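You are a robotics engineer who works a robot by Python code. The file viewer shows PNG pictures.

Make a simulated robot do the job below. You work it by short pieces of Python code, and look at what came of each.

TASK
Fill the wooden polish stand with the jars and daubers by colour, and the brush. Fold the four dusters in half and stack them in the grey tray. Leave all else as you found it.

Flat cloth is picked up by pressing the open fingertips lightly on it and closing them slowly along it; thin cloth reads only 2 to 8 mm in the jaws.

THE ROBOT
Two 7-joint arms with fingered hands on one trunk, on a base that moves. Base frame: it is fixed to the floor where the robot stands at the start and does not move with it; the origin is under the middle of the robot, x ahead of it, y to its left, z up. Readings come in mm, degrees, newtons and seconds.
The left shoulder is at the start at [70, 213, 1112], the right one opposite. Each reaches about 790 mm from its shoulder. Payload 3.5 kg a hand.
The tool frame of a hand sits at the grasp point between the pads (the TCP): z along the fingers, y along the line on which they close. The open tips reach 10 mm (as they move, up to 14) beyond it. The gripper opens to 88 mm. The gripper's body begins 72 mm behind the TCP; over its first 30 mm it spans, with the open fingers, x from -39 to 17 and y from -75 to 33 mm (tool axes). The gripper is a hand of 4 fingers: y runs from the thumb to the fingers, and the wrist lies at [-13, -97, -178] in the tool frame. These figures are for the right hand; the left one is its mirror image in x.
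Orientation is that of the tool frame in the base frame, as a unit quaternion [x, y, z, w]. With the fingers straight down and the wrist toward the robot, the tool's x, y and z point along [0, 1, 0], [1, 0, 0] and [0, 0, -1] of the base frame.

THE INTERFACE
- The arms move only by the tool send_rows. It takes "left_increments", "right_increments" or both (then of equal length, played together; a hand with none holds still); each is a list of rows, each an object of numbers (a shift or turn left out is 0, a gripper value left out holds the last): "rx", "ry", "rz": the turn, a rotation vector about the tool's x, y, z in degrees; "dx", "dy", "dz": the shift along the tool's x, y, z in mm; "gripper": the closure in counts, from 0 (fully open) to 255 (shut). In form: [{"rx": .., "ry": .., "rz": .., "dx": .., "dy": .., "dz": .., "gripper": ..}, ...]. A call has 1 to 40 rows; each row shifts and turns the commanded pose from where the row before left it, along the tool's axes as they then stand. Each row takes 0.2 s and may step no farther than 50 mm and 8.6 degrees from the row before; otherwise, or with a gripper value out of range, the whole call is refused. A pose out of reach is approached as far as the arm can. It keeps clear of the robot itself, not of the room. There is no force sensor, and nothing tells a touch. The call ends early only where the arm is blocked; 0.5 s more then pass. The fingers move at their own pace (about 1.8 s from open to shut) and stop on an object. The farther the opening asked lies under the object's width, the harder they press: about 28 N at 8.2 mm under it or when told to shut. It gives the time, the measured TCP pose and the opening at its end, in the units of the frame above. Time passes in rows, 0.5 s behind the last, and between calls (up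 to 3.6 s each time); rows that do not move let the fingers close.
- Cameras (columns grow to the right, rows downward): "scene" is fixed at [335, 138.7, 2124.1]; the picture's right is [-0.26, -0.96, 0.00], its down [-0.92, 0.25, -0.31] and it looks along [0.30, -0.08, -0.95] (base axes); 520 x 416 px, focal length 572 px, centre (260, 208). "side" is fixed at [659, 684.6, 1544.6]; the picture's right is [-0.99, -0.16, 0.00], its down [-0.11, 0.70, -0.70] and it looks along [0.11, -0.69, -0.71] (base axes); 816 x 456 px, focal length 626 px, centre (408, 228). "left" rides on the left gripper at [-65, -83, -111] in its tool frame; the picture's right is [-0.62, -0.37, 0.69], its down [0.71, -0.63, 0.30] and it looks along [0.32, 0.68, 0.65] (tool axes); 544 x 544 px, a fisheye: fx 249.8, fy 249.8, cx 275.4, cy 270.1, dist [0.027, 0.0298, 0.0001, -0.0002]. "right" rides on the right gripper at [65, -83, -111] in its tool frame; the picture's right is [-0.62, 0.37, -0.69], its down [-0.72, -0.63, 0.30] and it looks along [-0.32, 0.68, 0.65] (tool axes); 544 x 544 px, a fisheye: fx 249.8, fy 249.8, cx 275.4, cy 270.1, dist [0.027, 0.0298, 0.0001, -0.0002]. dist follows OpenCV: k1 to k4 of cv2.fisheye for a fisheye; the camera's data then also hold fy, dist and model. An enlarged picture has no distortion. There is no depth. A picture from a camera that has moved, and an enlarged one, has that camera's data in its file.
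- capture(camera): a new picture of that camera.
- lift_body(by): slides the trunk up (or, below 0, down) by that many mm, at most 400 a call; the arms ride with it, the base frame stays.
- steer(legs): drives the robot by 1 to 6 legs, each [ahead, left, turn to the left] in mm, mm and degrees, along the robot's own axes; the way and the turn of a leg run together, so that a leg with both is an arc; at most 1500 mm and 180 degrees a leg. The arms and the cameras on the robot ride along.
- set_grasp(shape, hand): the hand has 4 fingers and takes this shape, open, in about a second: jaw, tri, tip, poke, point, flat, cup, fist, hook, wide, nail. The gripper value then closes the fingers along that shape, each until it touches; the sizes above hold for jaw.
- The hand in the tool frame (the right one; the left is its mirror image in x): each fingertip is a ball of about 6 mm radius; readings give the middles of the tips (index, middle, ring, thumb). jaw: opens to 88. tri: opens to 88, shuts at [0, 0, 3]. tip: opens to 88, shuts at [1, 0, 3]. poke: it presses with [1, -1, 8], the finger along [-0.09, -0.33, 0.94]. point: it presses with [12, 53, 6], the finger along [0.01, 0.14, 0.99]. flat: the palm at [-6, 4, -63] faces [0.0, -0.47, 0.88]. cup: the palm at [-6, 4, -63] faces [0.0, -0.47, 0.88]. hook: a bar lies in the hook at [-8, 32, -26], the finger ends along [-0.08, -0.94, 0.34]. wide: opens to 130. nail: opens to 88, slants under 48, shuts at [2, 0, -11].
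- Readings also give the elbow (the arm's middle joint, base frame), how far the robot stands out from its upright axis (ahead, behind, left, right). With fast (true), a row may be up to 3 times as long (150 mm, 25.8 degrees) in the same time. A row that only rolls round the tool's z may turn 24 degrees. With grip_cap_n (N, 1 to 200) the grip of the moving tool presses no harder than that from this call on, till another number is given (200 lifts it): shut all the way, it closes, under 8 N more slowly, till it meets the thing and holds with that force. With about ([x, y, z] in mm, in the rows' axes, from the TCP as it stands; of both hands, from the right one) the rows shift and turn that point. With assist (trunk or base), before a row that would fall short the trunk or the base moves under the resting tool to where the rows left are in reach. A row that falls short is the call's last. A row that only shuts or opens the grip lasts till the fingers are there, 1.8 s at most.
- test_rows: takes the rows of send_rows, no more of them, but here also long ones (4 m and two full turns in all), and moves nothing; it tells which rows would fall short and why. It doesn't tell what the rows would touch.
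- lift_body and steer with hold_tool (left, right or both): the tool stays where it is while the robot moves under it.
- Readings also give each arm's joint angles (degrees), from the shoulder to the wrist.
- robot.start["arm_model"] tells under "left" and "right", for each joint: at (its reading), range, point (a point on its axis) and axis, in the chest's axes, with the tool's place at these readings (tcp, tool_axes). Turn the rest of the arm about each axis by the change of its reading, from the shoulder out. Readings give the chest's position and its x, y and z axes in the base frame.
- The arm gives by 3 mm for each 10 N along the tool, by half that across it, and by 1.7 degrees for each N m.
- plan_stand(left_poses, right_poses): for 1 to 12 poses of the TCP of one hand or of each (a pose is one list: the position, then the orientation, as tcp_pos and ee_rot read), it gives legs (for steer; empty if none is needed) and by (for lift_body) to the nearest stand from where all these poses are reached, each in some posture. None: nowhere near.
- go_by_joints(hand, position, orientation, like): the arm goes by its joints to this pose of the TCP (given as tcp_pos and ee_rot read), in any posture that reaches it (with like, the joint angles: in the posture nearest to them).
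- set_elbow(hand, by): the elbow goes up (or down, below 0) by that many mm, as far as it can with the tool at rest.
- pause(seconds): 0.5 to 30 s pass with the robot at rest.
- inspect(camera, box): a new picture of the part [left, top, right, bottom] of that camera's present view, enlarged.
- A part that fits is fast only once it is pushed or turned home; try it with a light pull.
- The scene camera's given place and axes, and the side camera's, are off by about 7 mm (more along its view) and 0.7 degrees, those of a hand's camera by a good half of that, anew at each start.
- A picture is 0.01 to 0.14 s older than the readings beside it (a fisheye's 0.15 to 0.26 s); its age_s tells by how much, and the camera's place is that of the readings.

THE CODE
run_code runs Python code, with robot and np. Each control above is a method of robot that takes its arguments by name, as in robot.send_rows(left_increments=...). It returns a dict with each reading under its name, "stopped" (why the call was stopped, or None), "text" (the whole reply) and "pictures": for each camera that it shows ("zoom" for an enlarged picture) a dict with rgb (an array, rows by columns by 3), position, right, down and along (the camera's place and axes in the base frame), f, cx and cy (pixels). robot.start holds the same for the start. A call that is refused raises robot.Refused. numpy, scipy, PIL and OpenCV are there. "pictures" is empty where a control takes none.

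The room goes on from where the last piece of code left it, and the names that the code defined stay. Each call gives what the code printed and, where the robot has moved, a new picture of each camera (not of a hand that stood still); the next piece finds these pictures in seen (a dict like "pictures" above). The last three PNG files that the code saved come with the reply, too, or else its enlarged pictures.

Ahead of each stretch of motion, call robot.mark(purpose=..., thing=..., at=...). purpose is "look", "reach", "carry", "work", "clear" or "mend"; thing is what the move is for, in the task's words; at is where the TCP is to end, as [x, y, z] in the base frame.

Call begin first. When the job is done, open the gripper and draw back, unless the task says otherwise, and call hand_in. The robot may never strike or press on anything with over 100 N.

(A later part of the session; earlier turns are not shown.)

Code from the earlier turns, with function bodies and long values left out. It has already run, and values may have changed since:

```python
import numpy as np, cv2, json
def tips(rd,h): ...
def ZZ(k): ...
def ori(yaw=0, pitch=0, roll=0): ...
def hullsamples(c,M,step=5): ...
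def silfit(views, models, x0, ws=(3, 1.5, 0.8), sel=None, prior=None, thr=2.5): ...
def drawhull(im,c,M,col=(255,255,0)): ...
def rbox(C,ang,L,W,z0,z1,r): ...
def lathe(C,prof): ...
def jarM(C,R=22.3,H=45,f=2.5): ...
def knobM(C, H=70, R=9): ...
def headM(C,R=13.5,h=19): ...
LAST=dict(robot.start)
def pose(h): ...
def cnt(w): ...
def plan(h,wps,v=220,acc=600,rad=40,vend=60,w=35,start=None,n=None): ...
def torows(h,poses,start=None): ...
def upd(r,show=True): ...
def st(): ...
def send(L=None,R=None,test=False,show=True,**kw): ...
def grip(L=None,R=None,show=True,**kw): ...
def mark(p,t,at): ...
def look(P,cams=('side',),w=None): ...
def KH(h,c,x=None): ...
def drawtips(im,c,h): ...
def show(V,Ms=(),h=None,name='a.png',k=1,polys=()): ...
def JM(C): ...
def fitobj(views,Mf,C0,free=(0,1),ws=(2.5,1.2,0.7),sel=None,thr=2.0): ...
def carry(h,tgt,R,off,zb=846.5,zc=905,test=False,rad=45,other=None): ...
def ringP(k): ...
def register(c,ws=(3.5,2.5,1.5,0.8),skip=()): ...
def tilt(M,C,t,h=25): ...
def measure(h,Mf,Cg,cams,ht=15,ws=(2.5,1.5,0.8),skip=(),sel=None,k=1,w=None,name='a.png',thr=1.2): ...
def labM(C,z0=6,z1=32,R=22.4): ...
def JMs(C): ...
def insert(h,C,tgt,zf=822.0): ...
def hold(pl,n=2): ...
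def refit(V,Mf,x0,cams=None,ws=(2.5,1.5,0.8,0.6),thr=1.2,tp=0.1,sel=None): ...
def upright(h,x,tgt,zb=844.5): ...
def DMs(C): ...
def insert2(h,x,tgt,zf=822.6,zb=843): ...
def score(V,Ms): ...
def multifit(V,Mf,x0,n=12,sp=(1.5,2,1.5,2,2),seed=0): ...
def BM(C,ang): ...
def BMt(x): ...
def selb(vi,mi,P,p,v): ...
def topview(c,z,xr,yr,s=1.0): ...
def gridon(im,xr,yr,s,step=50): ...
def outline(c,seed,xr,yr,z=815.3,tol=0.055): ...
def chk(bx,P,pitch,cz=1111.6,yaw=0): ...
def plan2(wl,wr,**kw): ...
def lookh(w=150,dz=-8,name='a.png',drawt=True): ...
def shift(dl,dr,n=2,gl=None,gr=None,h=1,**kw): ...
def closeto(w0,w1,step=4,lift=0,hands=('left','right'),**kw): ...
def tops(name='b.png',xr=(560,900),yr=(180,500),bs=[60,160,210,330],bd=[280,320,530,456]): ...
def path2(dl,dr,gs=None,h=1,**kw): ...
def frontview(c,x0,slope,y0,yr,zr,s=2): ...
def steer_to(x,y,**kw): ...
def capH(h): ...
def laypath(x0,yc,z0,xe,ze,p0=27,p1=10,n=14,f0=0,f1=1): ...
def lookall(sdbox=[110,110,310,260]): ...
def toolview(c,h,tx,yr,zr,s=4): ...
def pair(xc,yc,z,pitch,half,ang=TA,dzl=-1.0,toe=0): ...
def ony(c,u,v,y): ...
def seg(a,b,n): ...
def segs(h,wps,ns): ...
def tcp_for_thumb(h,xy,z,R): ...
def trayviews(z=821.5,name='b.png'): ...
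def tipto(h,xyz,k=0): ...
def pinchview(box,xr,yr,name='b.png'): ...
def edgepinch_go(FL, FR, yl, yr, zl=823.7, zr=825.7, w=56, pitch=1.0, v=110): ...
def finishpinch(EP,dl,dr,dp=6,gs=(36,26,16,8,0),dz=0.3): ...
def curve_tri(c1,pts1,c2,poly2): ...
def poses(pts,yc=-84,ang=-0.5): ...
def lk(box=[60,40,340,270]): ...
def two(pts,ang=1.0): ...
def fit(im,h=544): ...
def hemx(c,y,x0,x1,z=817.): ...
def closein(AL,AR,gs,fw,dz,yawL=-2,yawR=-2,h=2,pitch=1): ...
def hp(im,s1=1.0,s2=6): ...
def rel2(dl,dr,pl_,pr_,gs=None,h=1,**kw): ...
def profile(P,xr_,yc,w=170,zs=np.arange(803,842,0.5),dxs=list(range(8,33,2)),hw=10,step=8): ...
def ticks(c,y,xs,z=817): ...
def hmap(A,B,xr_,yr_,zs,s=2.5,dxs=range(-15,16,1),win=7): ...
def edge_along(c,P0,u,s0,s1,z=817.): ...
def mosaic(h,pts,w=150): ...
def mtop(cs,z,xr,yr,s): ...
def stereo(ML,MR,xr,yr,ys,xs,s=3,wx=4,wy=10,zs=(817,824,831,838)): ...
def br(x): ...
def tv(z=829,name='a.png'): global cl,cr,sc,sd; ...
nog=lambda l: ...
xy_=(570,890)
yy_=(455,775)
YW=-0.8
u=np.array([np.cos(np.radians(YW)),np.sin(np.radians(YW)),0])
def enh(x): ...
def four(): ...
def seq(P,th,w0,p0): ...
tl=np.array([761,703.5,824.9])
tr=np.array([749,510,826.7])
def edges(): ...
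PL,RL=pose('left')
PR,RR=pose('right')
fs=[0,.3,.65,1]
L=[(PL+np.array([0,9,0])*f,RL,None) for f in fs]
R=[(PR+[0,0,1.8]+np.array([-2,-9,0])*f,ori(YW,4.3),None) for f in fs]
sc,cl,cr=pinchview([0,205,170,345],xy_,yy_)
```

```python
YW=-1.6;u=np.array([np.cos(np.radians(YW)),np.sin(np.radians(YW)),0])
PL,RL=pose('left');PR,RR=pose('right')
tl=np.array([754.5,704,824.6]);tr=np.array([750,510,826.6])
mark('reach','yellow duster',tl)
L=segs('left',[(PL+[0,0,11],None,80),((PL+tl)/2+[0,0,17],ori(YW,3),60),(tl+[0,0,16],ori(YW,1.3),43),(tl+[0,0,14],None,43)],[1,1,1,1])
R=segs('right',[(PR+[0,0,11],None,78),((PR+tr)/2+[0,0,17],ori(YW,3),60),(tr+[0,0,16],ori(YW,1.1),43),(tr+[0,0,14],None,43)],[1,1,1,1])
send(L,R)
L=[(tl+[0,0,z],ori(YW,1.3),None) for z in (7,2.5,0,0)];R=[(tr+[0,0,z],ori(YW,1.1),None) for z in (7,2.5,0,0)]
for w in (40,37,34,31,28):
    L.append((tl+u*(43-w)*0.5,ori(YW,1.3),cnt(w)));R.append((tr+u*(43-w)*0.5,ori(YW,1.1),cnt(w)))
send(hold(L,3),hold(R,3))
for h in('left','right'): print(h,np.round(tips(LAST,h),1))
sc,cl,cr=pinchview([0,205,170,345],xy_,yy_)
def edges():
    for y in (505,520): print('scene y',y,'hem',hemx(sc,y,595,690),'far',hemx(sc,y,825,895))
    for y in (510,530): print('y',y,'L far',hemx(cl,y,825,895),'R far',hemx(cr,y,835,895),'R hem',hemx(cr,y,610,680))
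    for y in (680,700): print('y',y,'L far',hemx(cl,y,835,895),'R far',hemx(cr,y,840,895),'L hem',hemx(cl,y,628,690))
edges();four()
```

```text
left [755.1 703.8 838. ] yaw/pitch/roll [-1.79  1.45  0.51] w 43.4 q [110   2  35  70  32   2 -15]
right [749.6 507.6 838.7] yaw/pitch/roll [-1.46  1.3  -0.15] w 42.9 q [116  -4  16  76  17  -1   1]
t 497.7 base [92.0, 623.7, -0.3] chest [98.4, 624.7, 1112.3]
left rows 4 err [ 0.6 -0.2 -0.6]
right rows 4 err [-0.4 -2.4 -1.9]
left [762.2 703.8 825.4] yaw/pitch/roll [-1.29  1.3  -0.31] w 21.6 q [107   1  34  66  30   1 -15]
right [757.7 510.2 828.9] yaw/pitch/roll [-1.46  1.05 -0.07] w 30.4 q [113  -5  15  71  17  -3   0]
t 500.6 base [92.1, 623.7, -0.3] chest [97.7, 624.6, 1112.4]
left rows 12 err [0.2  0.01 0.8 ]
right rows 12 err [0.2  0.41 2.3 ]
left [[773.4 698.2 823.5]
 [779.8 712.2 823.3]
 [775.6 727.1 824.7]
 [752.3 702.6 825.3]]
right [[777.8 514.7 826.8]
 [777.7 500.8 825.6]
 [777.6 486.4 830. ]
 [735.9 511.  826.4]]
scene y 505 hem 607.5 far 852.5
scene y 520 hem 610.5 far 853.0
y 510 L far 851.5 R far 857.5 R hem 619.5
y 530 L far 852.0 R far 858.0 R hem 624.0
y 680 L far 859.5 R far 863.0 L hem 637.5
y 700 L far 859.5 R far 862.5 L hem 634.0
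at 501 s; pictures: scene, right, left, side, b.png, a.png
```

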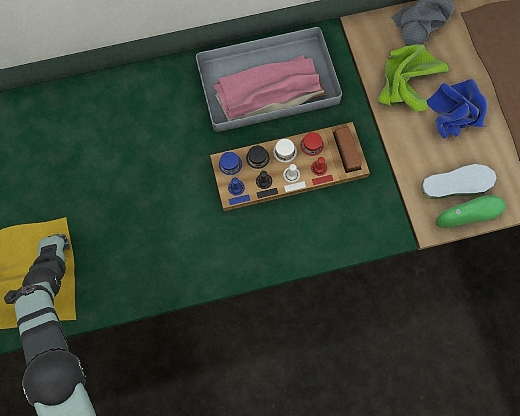

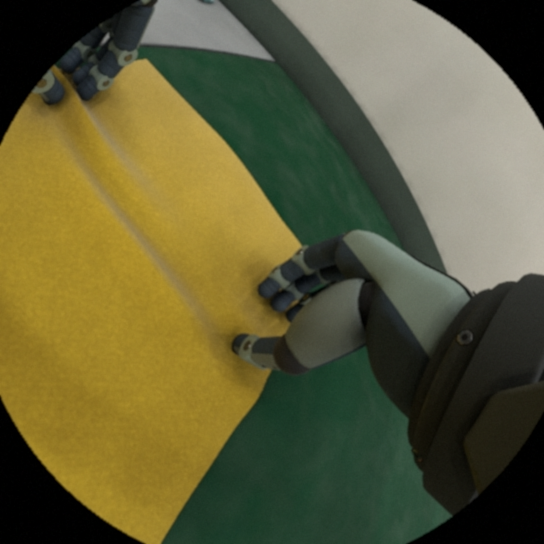

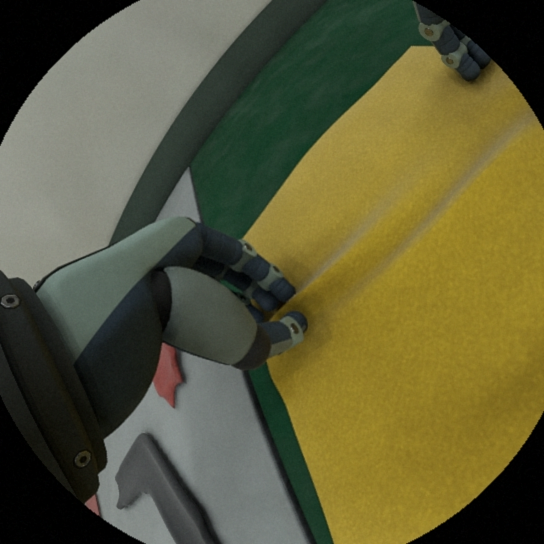

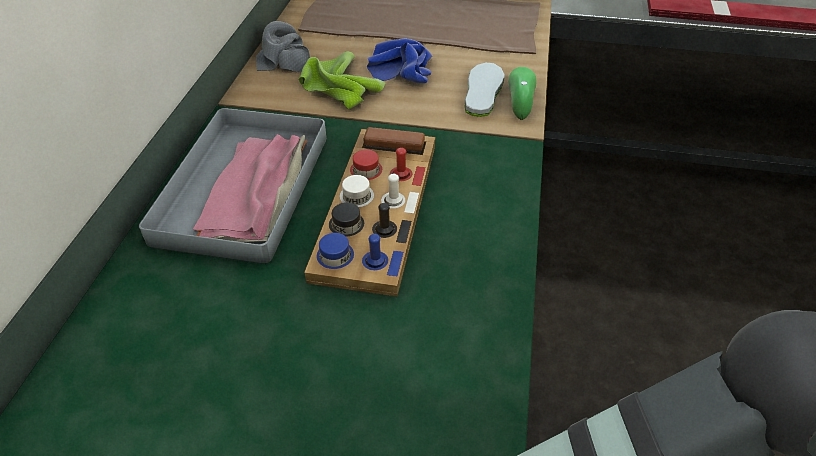

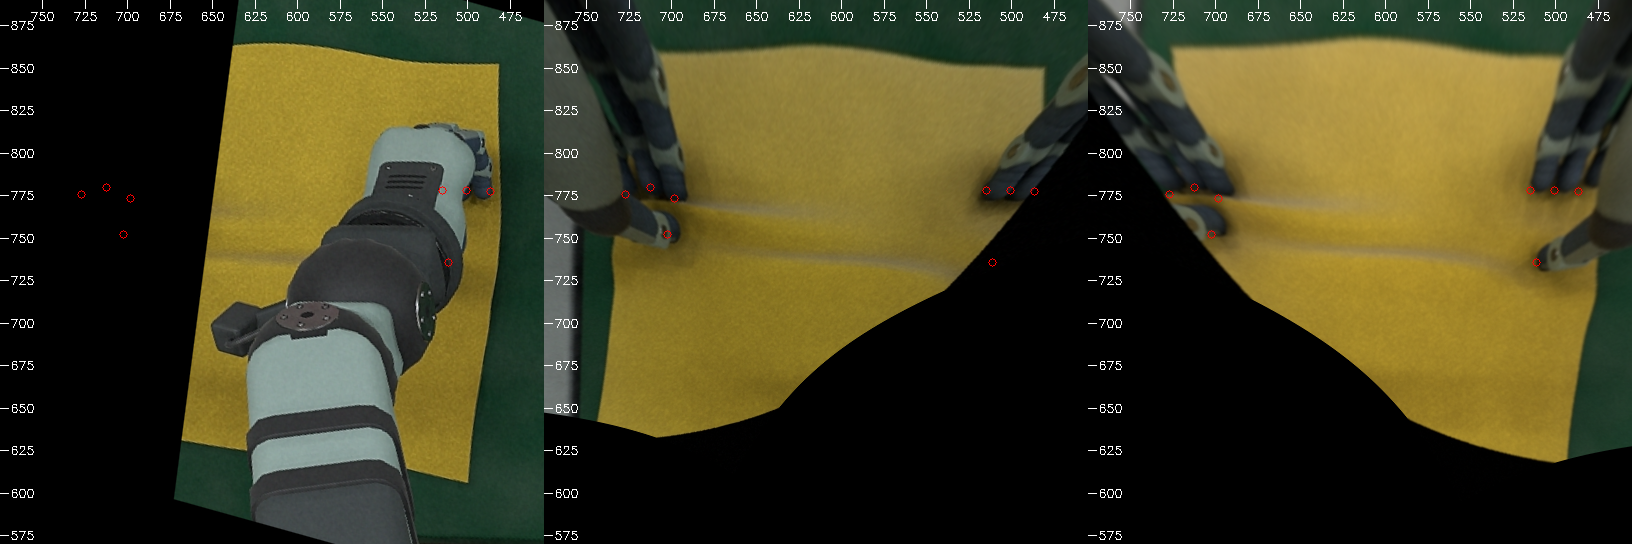

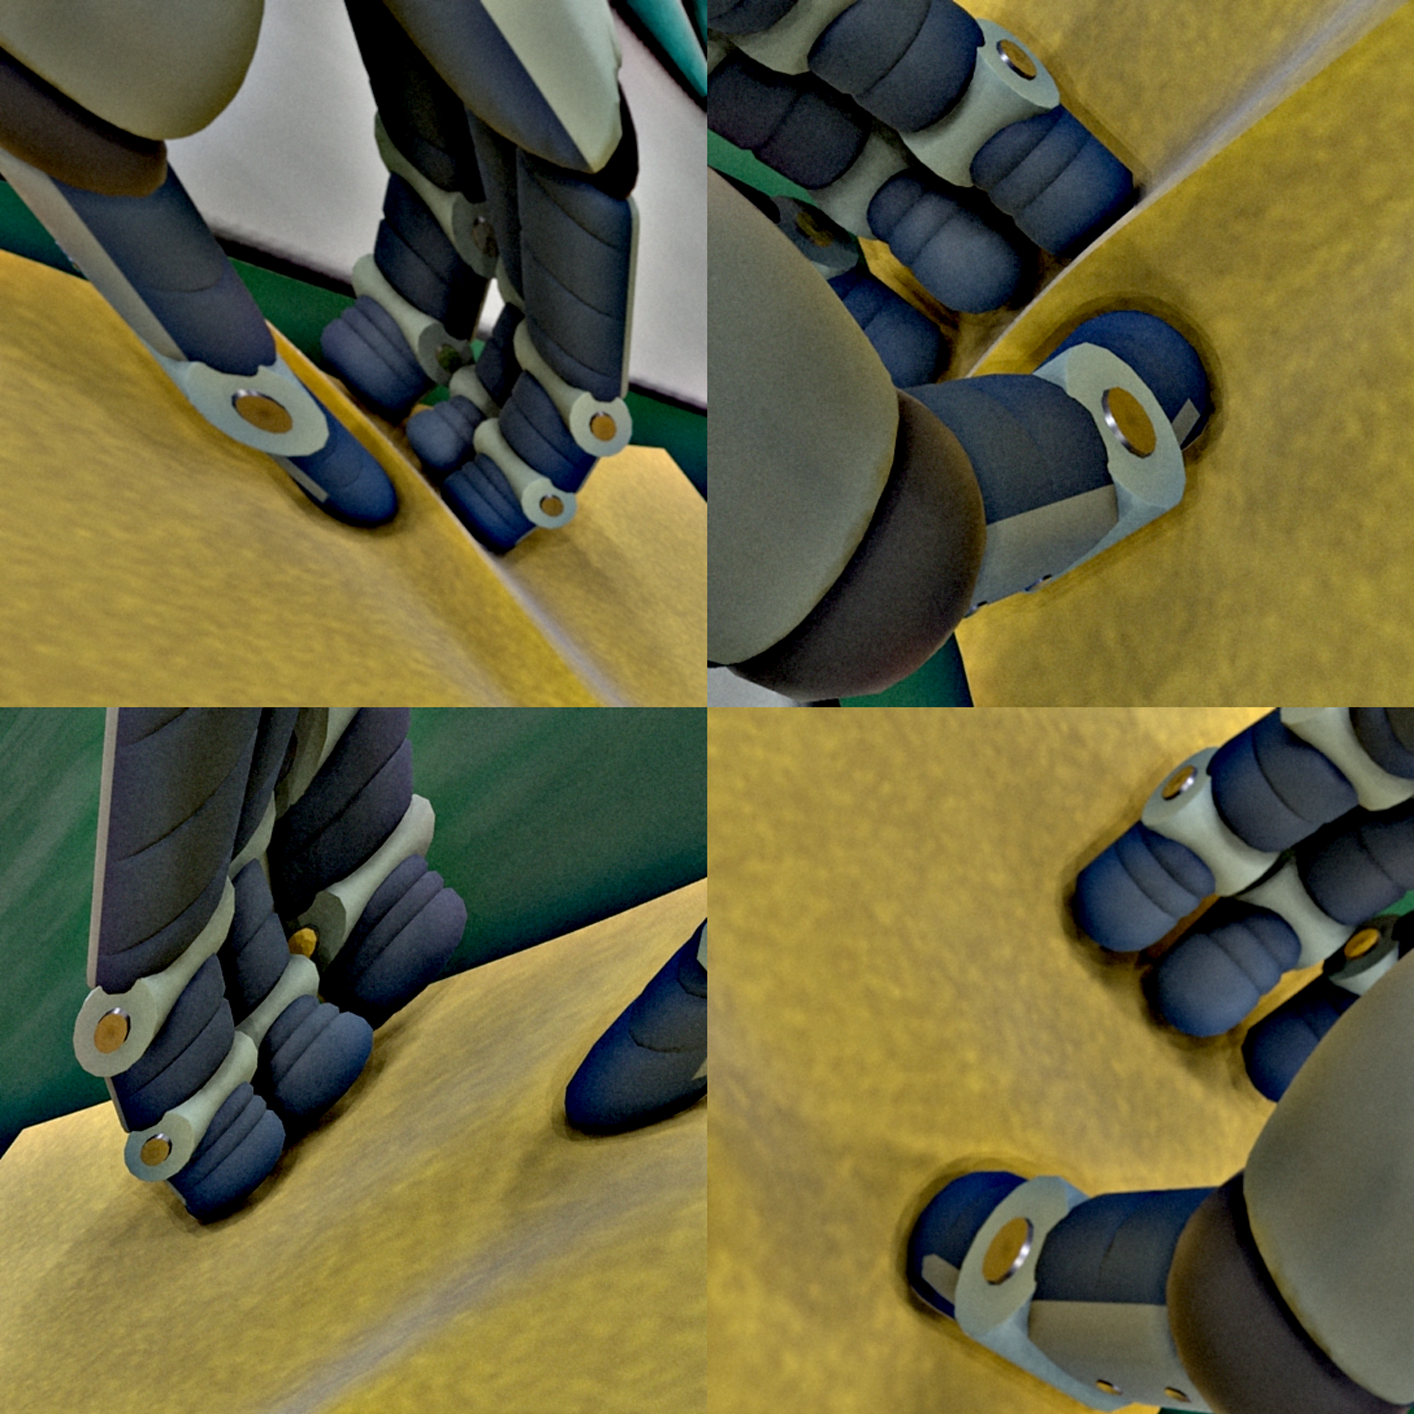

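```python
PR,RR=pose('right')
mark('work','yellow duster',PR+u*7)
R=[(PR+[0,0,-0.2],ori(YW,2.6),cnt(28))]+[(PR+u*d+[0,0,-0.2],ori(YW,2.6),cnt(w)) for d,w in [(2,28),(4.5,25),(7,22)]]
R[0]=(R[0][0],R[0][1],None);R[1]=(R[1][0],R[1][1],None)
send(None,hold(R,3))
for h in('left','right'): print(h,np.round(tips(LAST,h),1))
sc,cl,cr=pinchview([0,205,170,345],xy_,yy_);edges();four()
```

```text
left [763.1 703.8 826.2] yaw/pitch/roll [-1.29  1.3  -0.31] w 15.6 q [107   1  34  66  30   1 -15]
right [765.9 509.4 828.3] yaw/pitch/roll [-1.62  2.67 -0.04] w 22.1 q [112  -5  15  70  17  -2   0]
t 502.5 base [92.1, 623.7, -0.3] chest [98.1, 624.5, 1112.4]
right rows 7 err [ 1.2 -0.6 -0.4]
left [[774.1 698.3 823.5]
 [776.5 712.6 823.8]
 [770.6 726.4 824.4]
 [750.  703.5 824.1]]
right [[783.  514.5 826.1]
 [782.7 500.1 826.2]
 [781.9 486.  827.5]
 [751.8 509.5 826. ]]
scene y 505 hem 625.0 far 848.0
scene y 520 hem 627.0 far 849.0
y 510 L far 846.0 R far 853.5 R hem 630.0
y 530 L far 848.0 R far 855.5 R hem 634.0
y 680 L far 858.5 R far 863.5 L hem 637.5
y 700 L far 859.0 R far 864.0 L hem 634.0
at 503 s; pictures: scene, right, left, side, b.png, a.png
```

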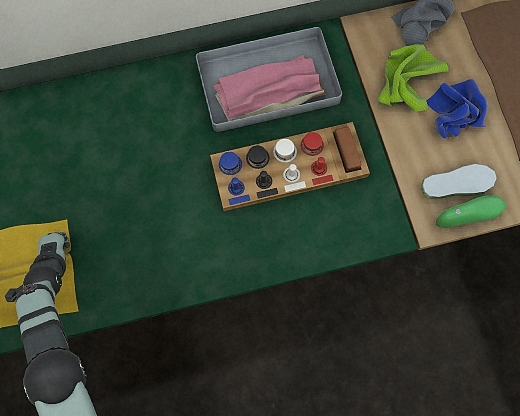

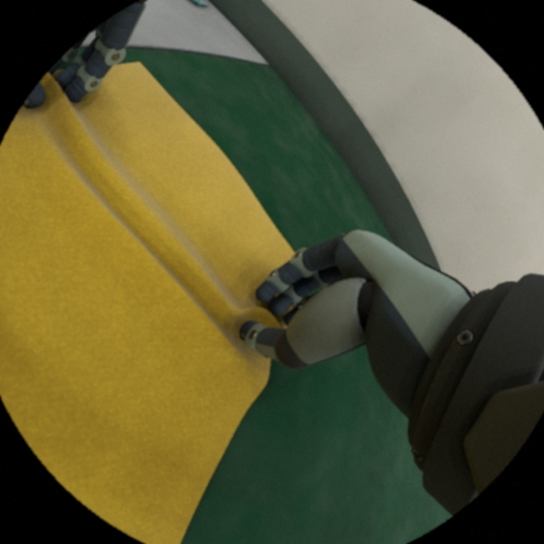

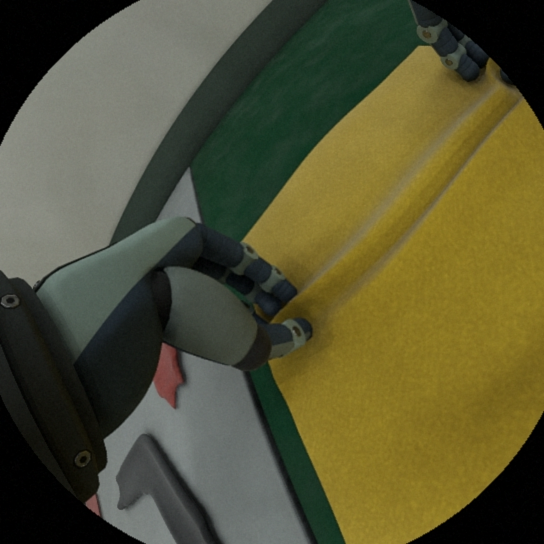

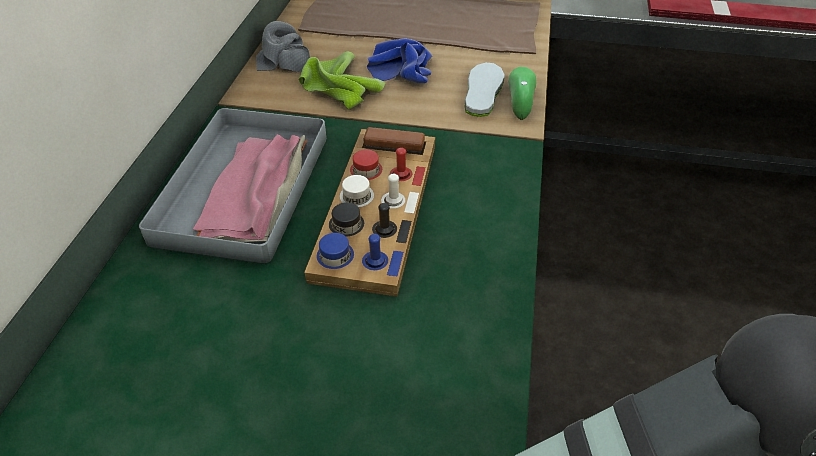

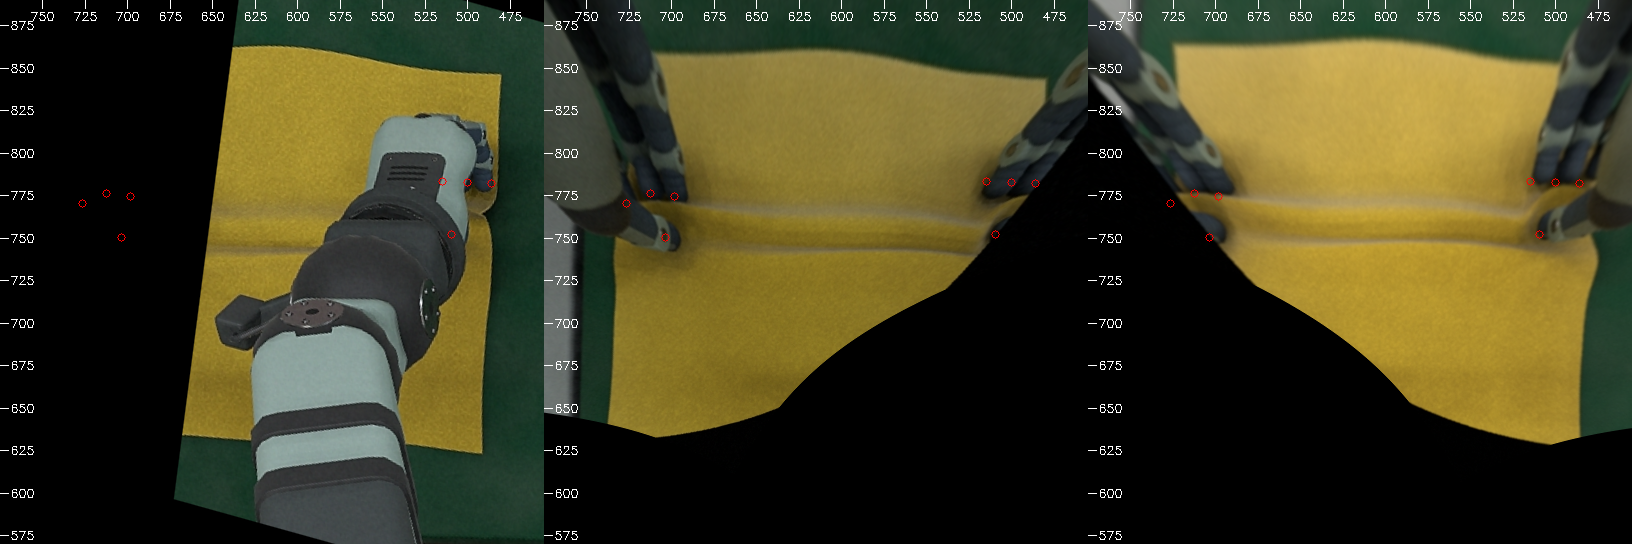

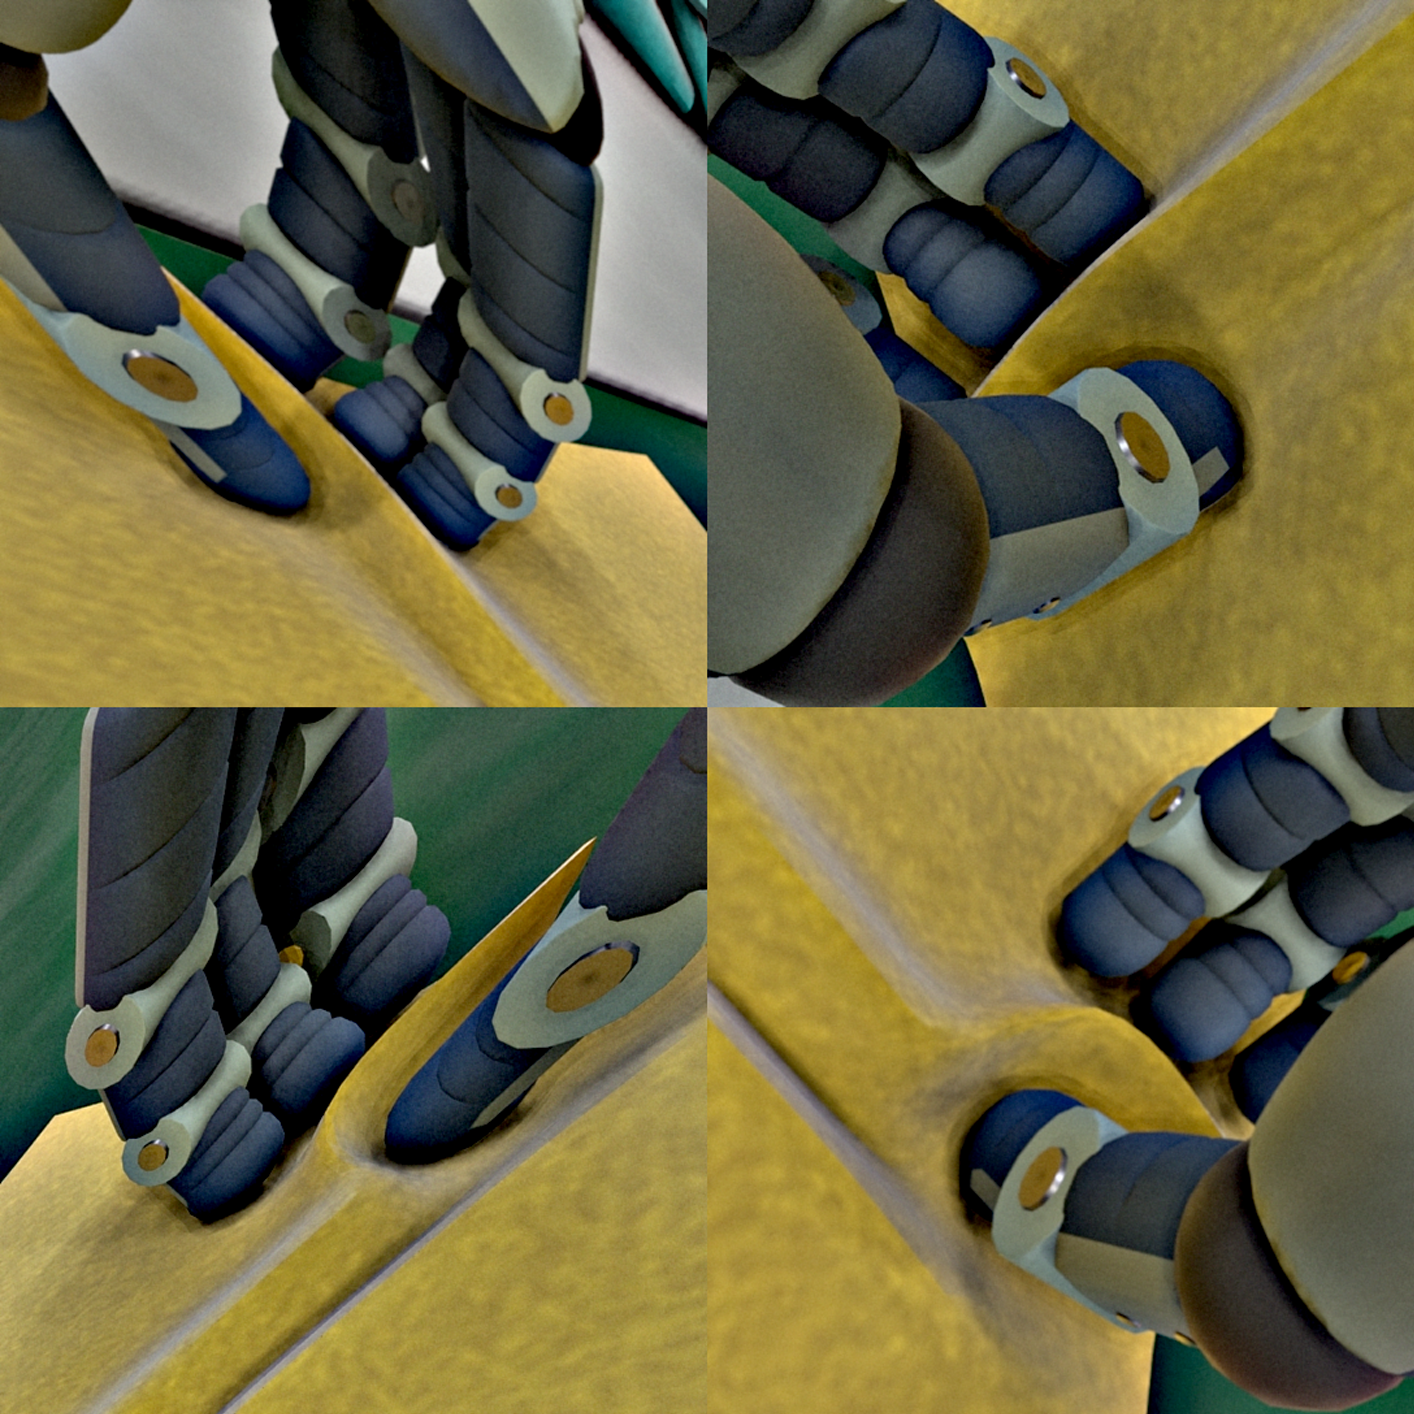

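```python
PL,RL=pose('left');PR,RR=pose('right')
tl=np.array([750,704,824.8]);tr=np.array([745.5,510,826.5])
mark('reach','yellow duster',tl)
L=segs('left',[(PL+[0,0,10],None,32),(tl+[4,0,20],ori(YW,1.7),42),(tl+[0,0,18],None,42)],[1,1,1])
R=segs('right',[(PR+[0,0,11],None,26),(tr+[6,0,22],ori(YW,2),44),(tr+[0,0,20],None,44)],[1,1,1])
send(L,R)
for h in('left','right'): print(h,np.round(tips(LAST,h),1))
sc,cl,cr=pinchview([0,205,170,345],xy_,yy_);edges();V=lookh(190,-20,'a.png',False)
```

```text
left [749.1 703.8 841.2] yaw/pitch/roll [-1.79  1.62  0.19] w 41.1 q [111   3  35  73  31   3 -14]
right [744.4 510.7 845.2] yaw/pitch/roll [-1.95  1.86  0.11] w 42.4 q [118  -4  16  78  18   0   2]
t 503.8 base [92.0, 623.7, -0.3] chest [98.4, 624.6, 1112.3]
left rows 3 err [-0.9 -0.2 -1.6]
right rows 3 err [-1.1  0.7 -1.3]
left [[774.9 697.9 838.7]
 [776.6 711.3 838. ]
 [777.2 726.2 842.1]
 [721.3 704.7 837. ]]
right [[772.  514.5 842.6]
 [772.8 500.4 843.5]
 [772.3 486.8 845.7]
 [715.3 511.1 842. ]]
scene y 505 hem 625.0 far 847.5
scene y 520 hem 627.0 far 849.0
y 510 L far 845.5 R far 853.0 R hem 627.5
y 530 L far 847.0 R far 855.0 R hem 630.0
y 680 L far 857.5 R far 863.0 L hem 632.5
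y 700 L far 858.0 R far 863.5 L hem 632.0
at 504 s; pictures: scene, right, left, side, b.png, a.png
```

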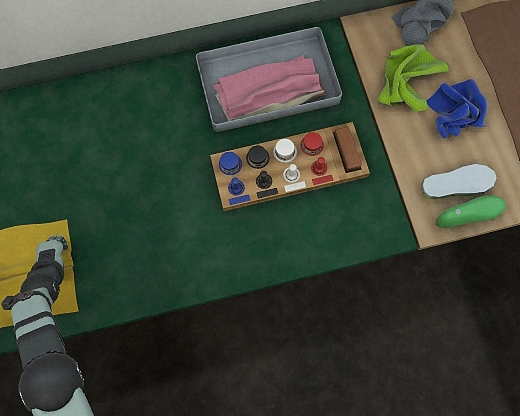

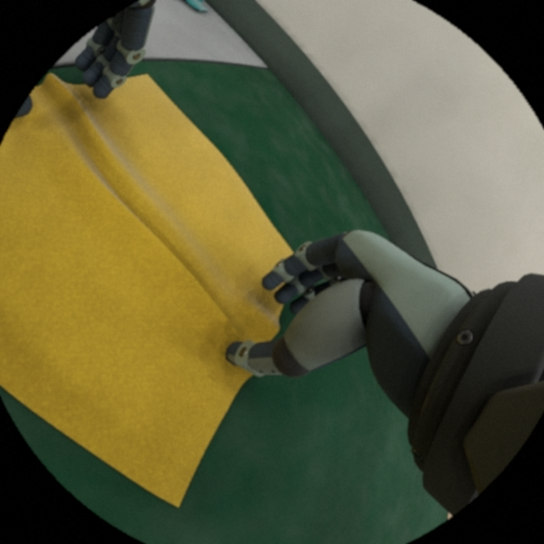

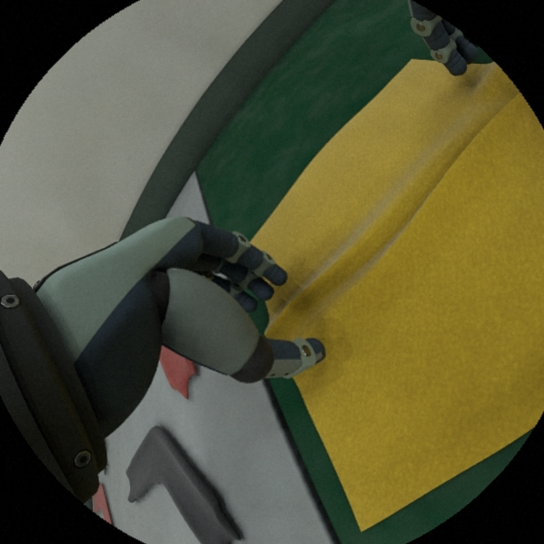

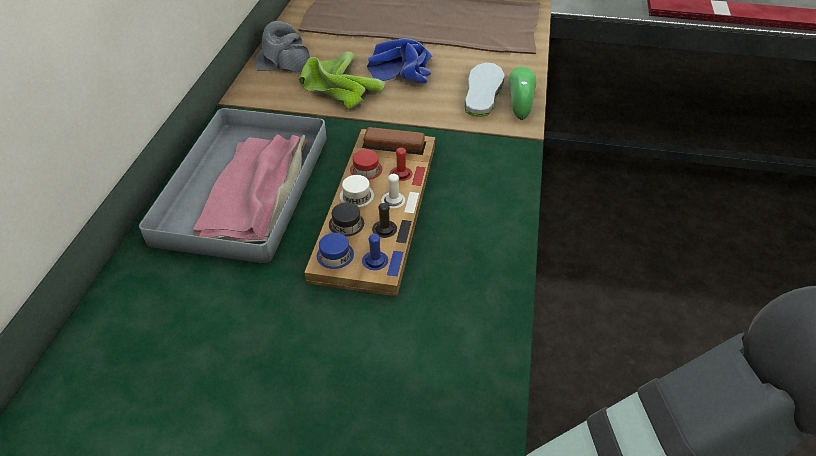

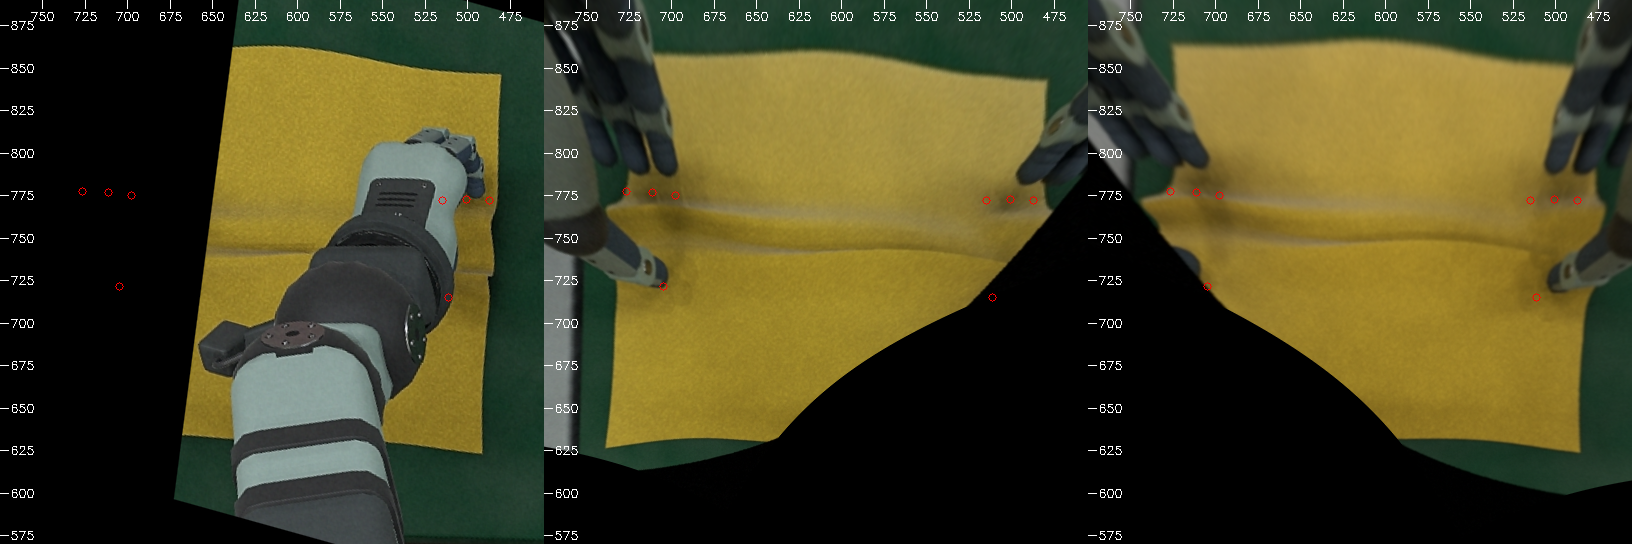

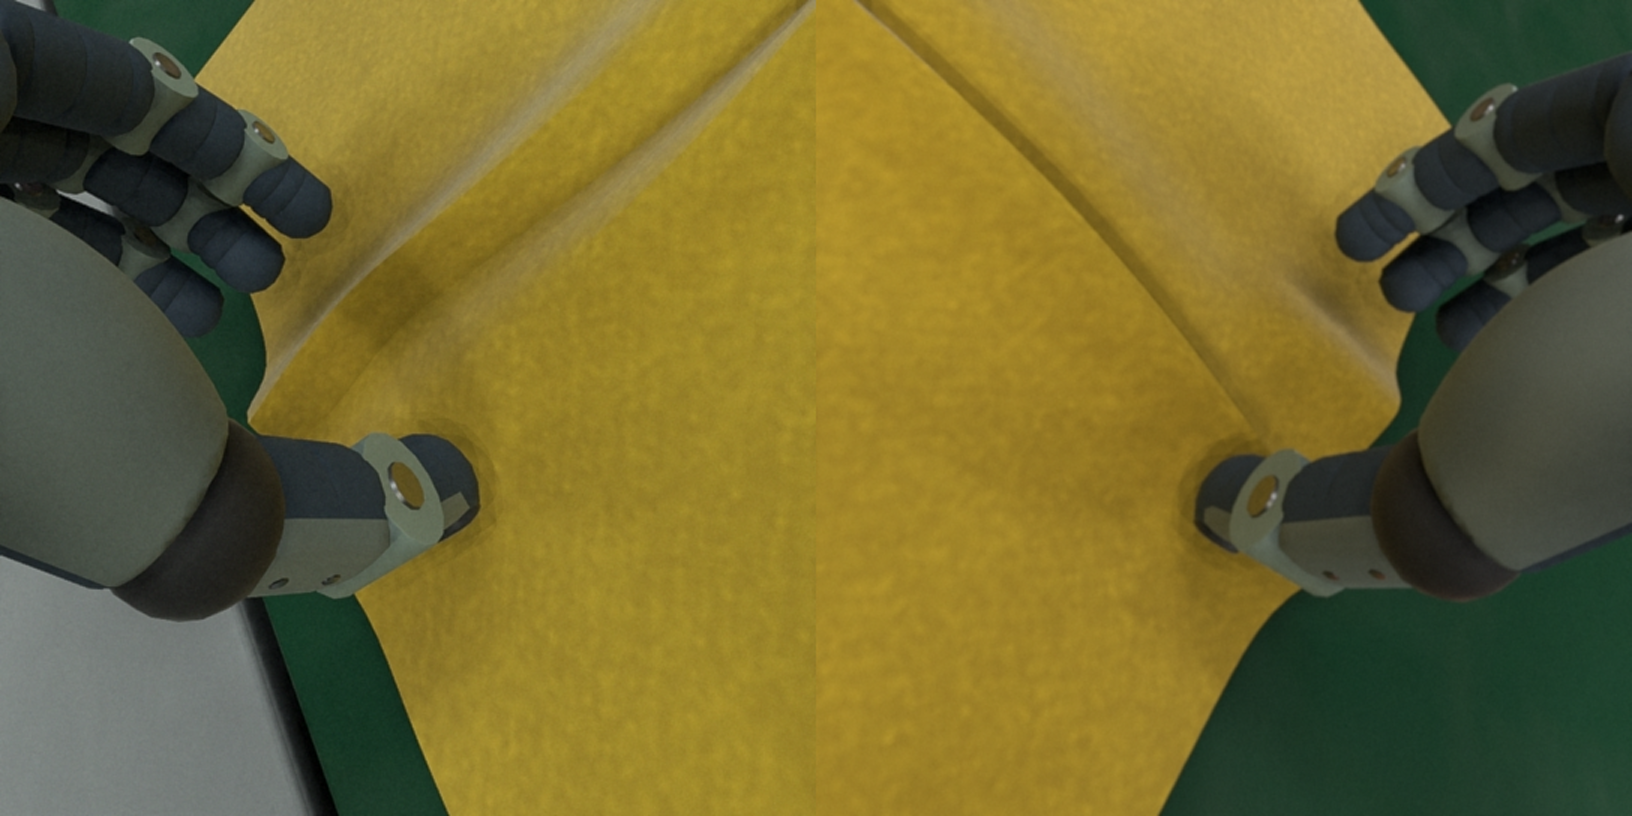

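```python
tl=np.array([750,704,824.8]);tr=np.array([746,510,826.4])
mark('work','yellow duster',tl+u*9)
L=[(tl+[0,0,z],ori(YW,1.5),None) for z in (8,2.5,0,0)];R=[(tr+[0,0,z],ori(YW,1.7),None) for z in (9,2.5,0,0)]
for i,w in enumerate((39,36,33,30,27,24)):
    L.append((tl+u*(42-w)*0.48,ori(YW,1.55+0.07*i),cnt(w)));R.append((tr+u*(43-w)*0.42,ori(YW,1.75+0.07*i),cnt(w)))
send(hold(L,3),hold(R,3))
for h in('left','right'): print(h,np.round(tips(LAST,h),1))
sc,cl,cr=pinchview([0,205,170,345],xy_,yy_);edges();four()
```

```text
left [759.5 703.6 826.9] yaw/pitch/roll [-1.3   2.03 -0.06] w 24.2 q [108   1  34  68  30   2 -14]
right [756.6 509.7 829.9] yaw/pitch/roll [-1.46  2.35  0.11] w 23.9 q [114  -4  15  74  17   0   1]
t 506.8 base [92.1, 623.7, -0.3] chest [98.2, 624.7, 1112.4]
left rows 13 err [ 0.86 -0.16  2.1 ]
right rows 13 err [ 2.62 -0.08  3.5 ]
left [[777.7 698.9 823.8]
 [778.1 712.5 824.2]
 [778.4 726.2 827.9]
 [742.8 703.4 824.6]]
right [[774.3 514.1 826.6]
 [773.6 499.6 827.2]
 [773.2 486.  830.5]
 [740.4 510.5 827.1]]
scene y 505 hem 640.5 far 846.0
scene y 520 hem 644.0 far 846.5
y 510 L far 844.0 R far 850.5 R hem 644.5
y 530 L far 844.5 R far 851.0 R hem 649.0
y 680 L far 847.0 R far 851.0 L hem 659.5
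y 700 L far 845.5 R far 849.5 L hem 660.0
at 507 s; pictures: scene, right, left, side, b.png, a.png
```

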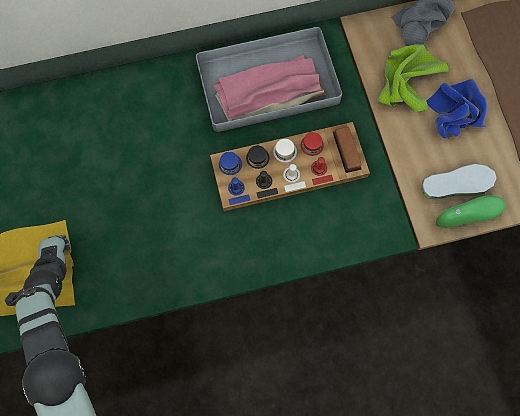

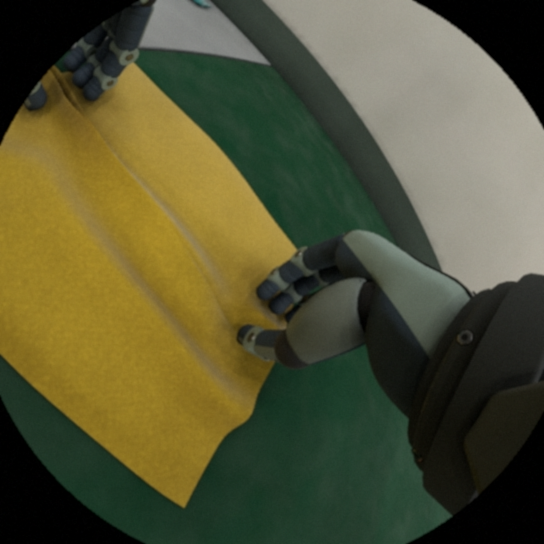

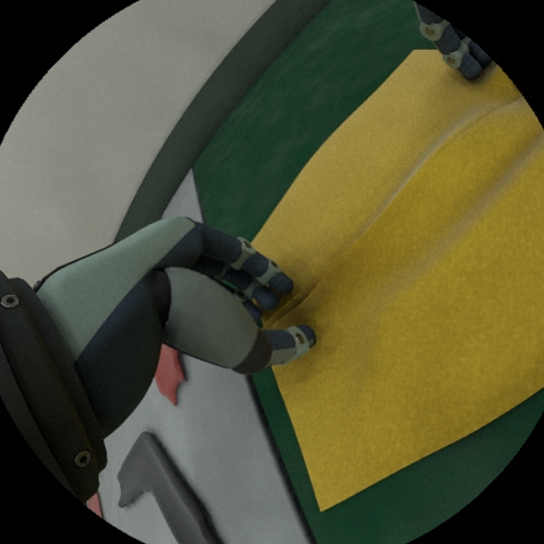

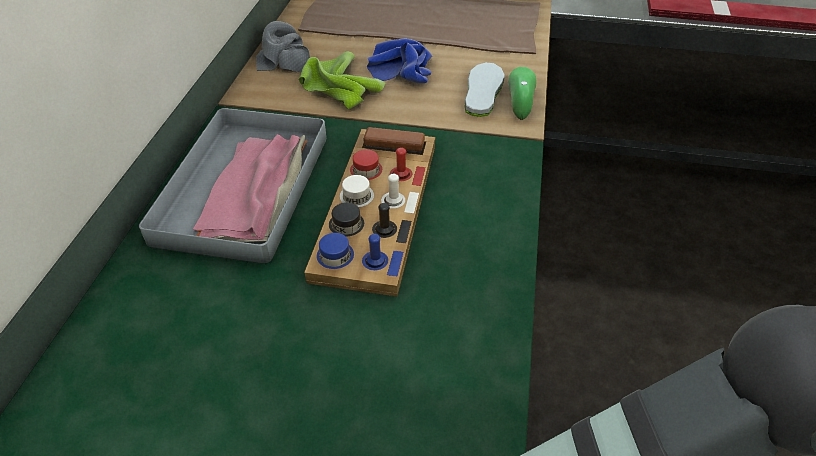

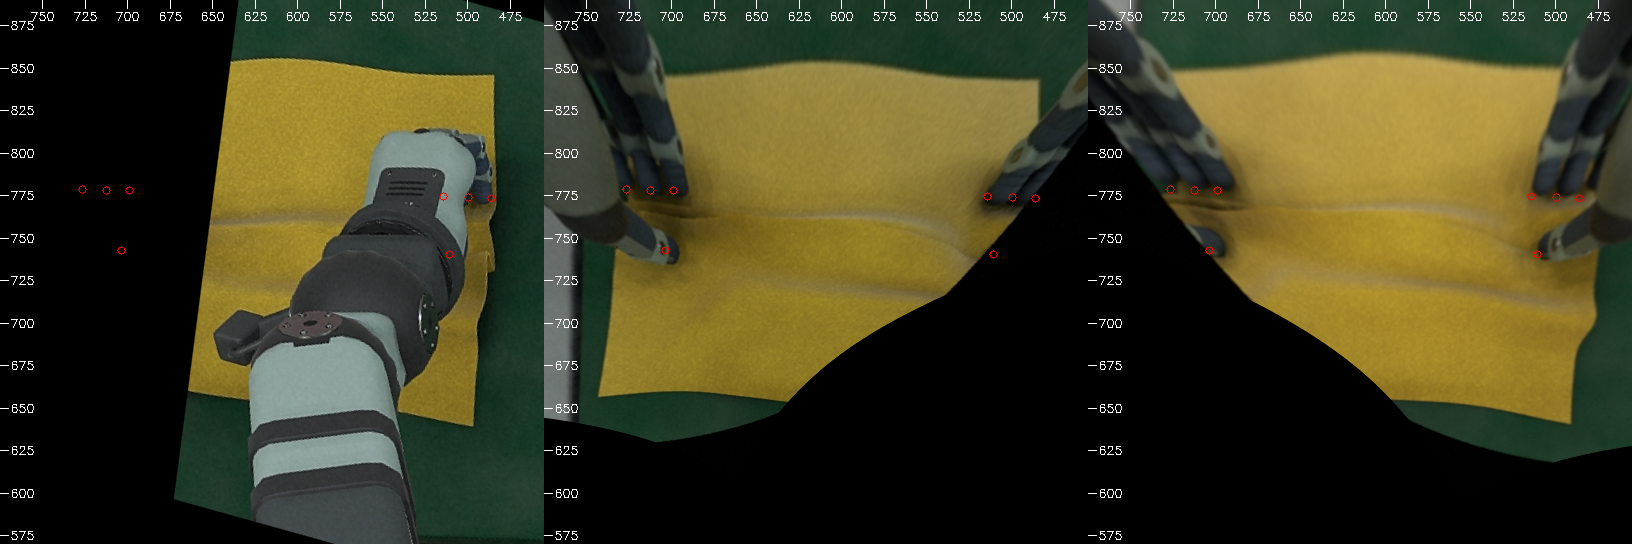

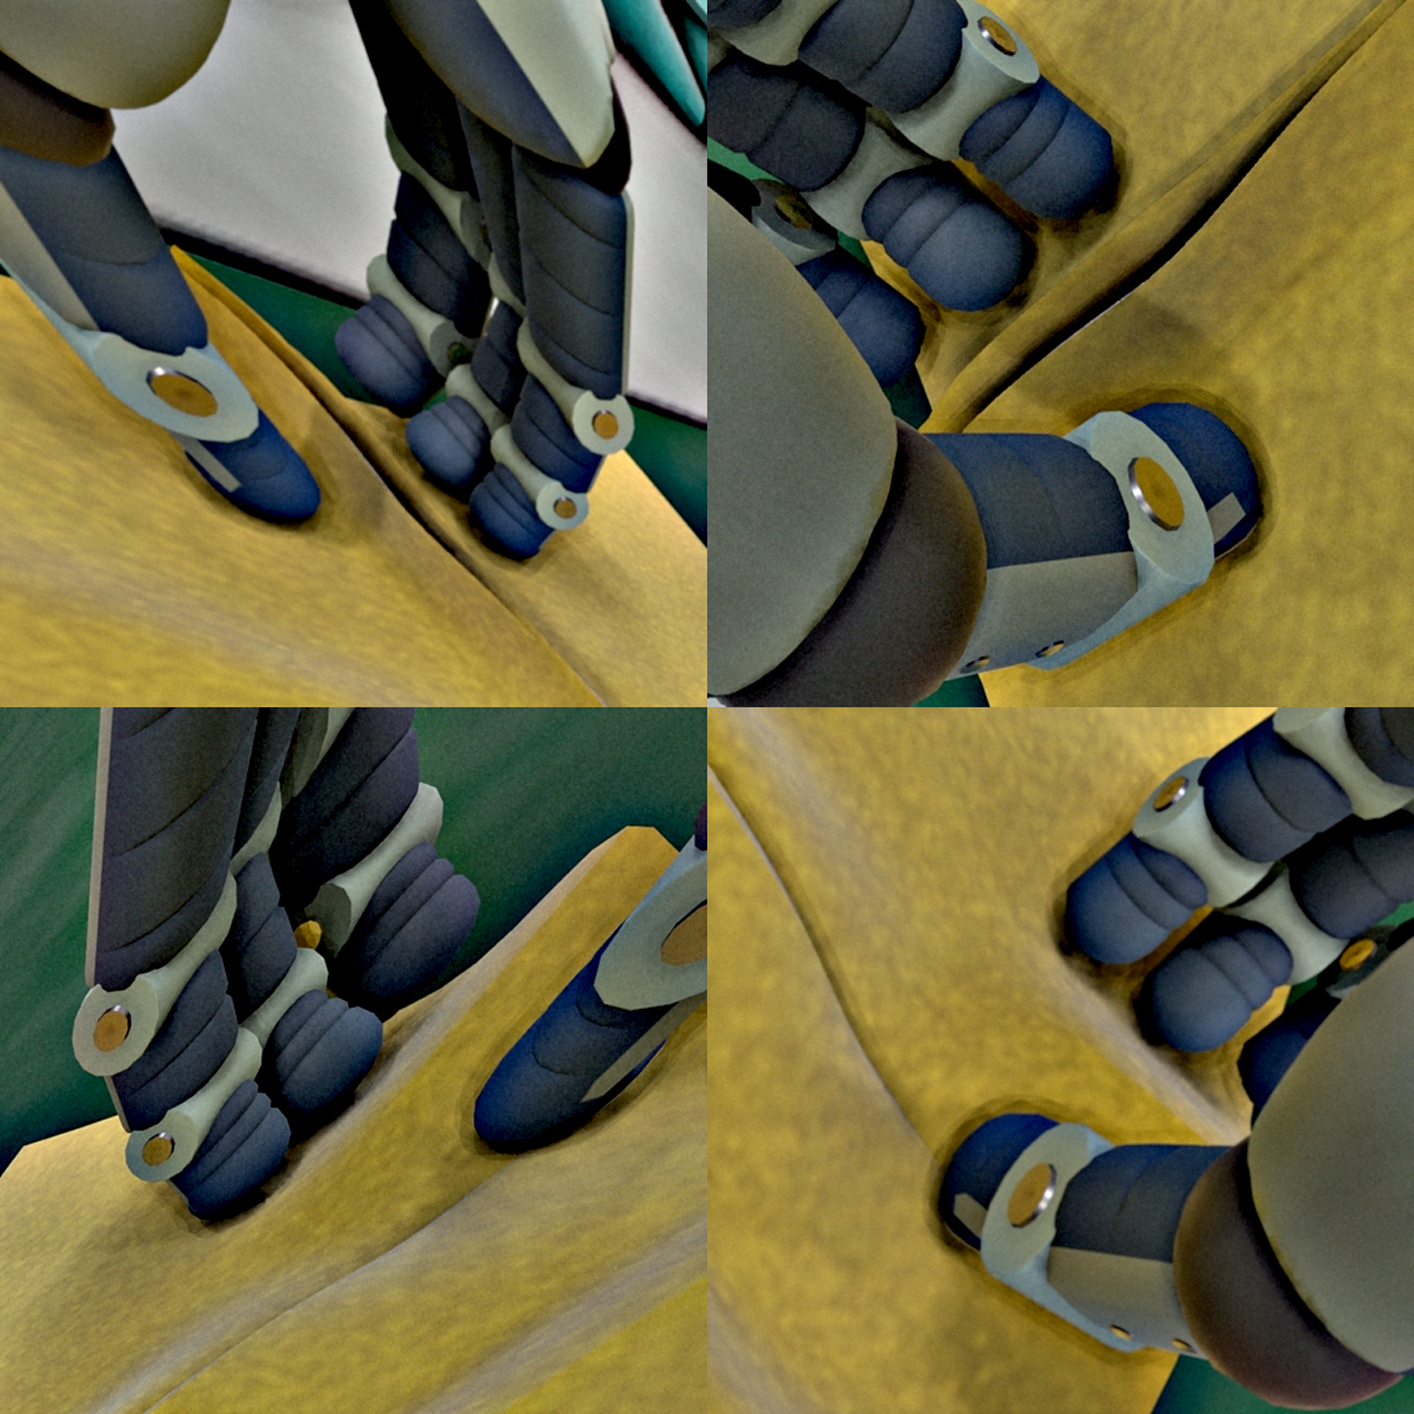

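```python
PL,RL=pose('left');PR,RR=pose('right')
mark('work','yellow duster',PL+u*2)
L=[(PL+u*d+[0,0,z],ori(YW,p),cnt(w)) for d,z,p,w in [(0.3,0,2.3,21),(0.6,0,2.6,18),(1,0,2.9,15),(1.3,0,3.2,11),(1.5,0.2,3.5,6),(1.5,0.5,3.7,0)]]
R=[(PR+u*d+[0,0,0],ori(YW,2.5),cnt(w)) for d,w in [(1,21),(2.5,18),(4,15),(4,15),(4,15),(4,15)]]
send(hold(L,2),hold(R,2),grip_cap_n=20)
for h in('left','right'): print(h,np.round(tips(LAST,h),1))
sc,cl,cr=pinchview([0,205,170,345],xy_,yy_);edges();four()
```

```text
left [761.2 703.6 827.3] yaw/pitch/roll [-1.86  3.81 -0.18] w 0.0 q [108   2  34  69  29   5 -14]
right [759.5 509.3 830.1] yaw/pitch/roll [-1.54  2.68 -0.05] w 13.8 q [114  -4  15  72  17   0   1]
t 508.9 base [92.1, 623.7, -0.3] chest [97.9, 624.5, 1112.4]
left rows 8 err [ 0.2   0.04 -0.1 ]
right rows 8 err [-1.1  -0.29  0.2 ]
left [[760.8 697.7 824.5]
 [762.  714.  824.2]
 [760.  726.3 826. ]
 [746.8 703.9 824.3]]
right [[772.  513.8 827.2]
 [773.  500.1 827.9]
 [772.8 486.5 830.6]
 [746.7 509.4 826.6]]
scene y 505 hem 640.5 far 846.5
scene y 520 hem 644.0 far 846.5
y 510 L far 843.0 R far 850.0 R hem 644.0
y 530 L far 843.0 R far 850.0 R hem 648.5
y 680 L far 844.5 R far 847.5 L hem 658.5
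y 700 L far 840.0 R far 844.5 L hem 659.0
at 509 s; pictures: scene, right, left, side, b.png, a.png
```

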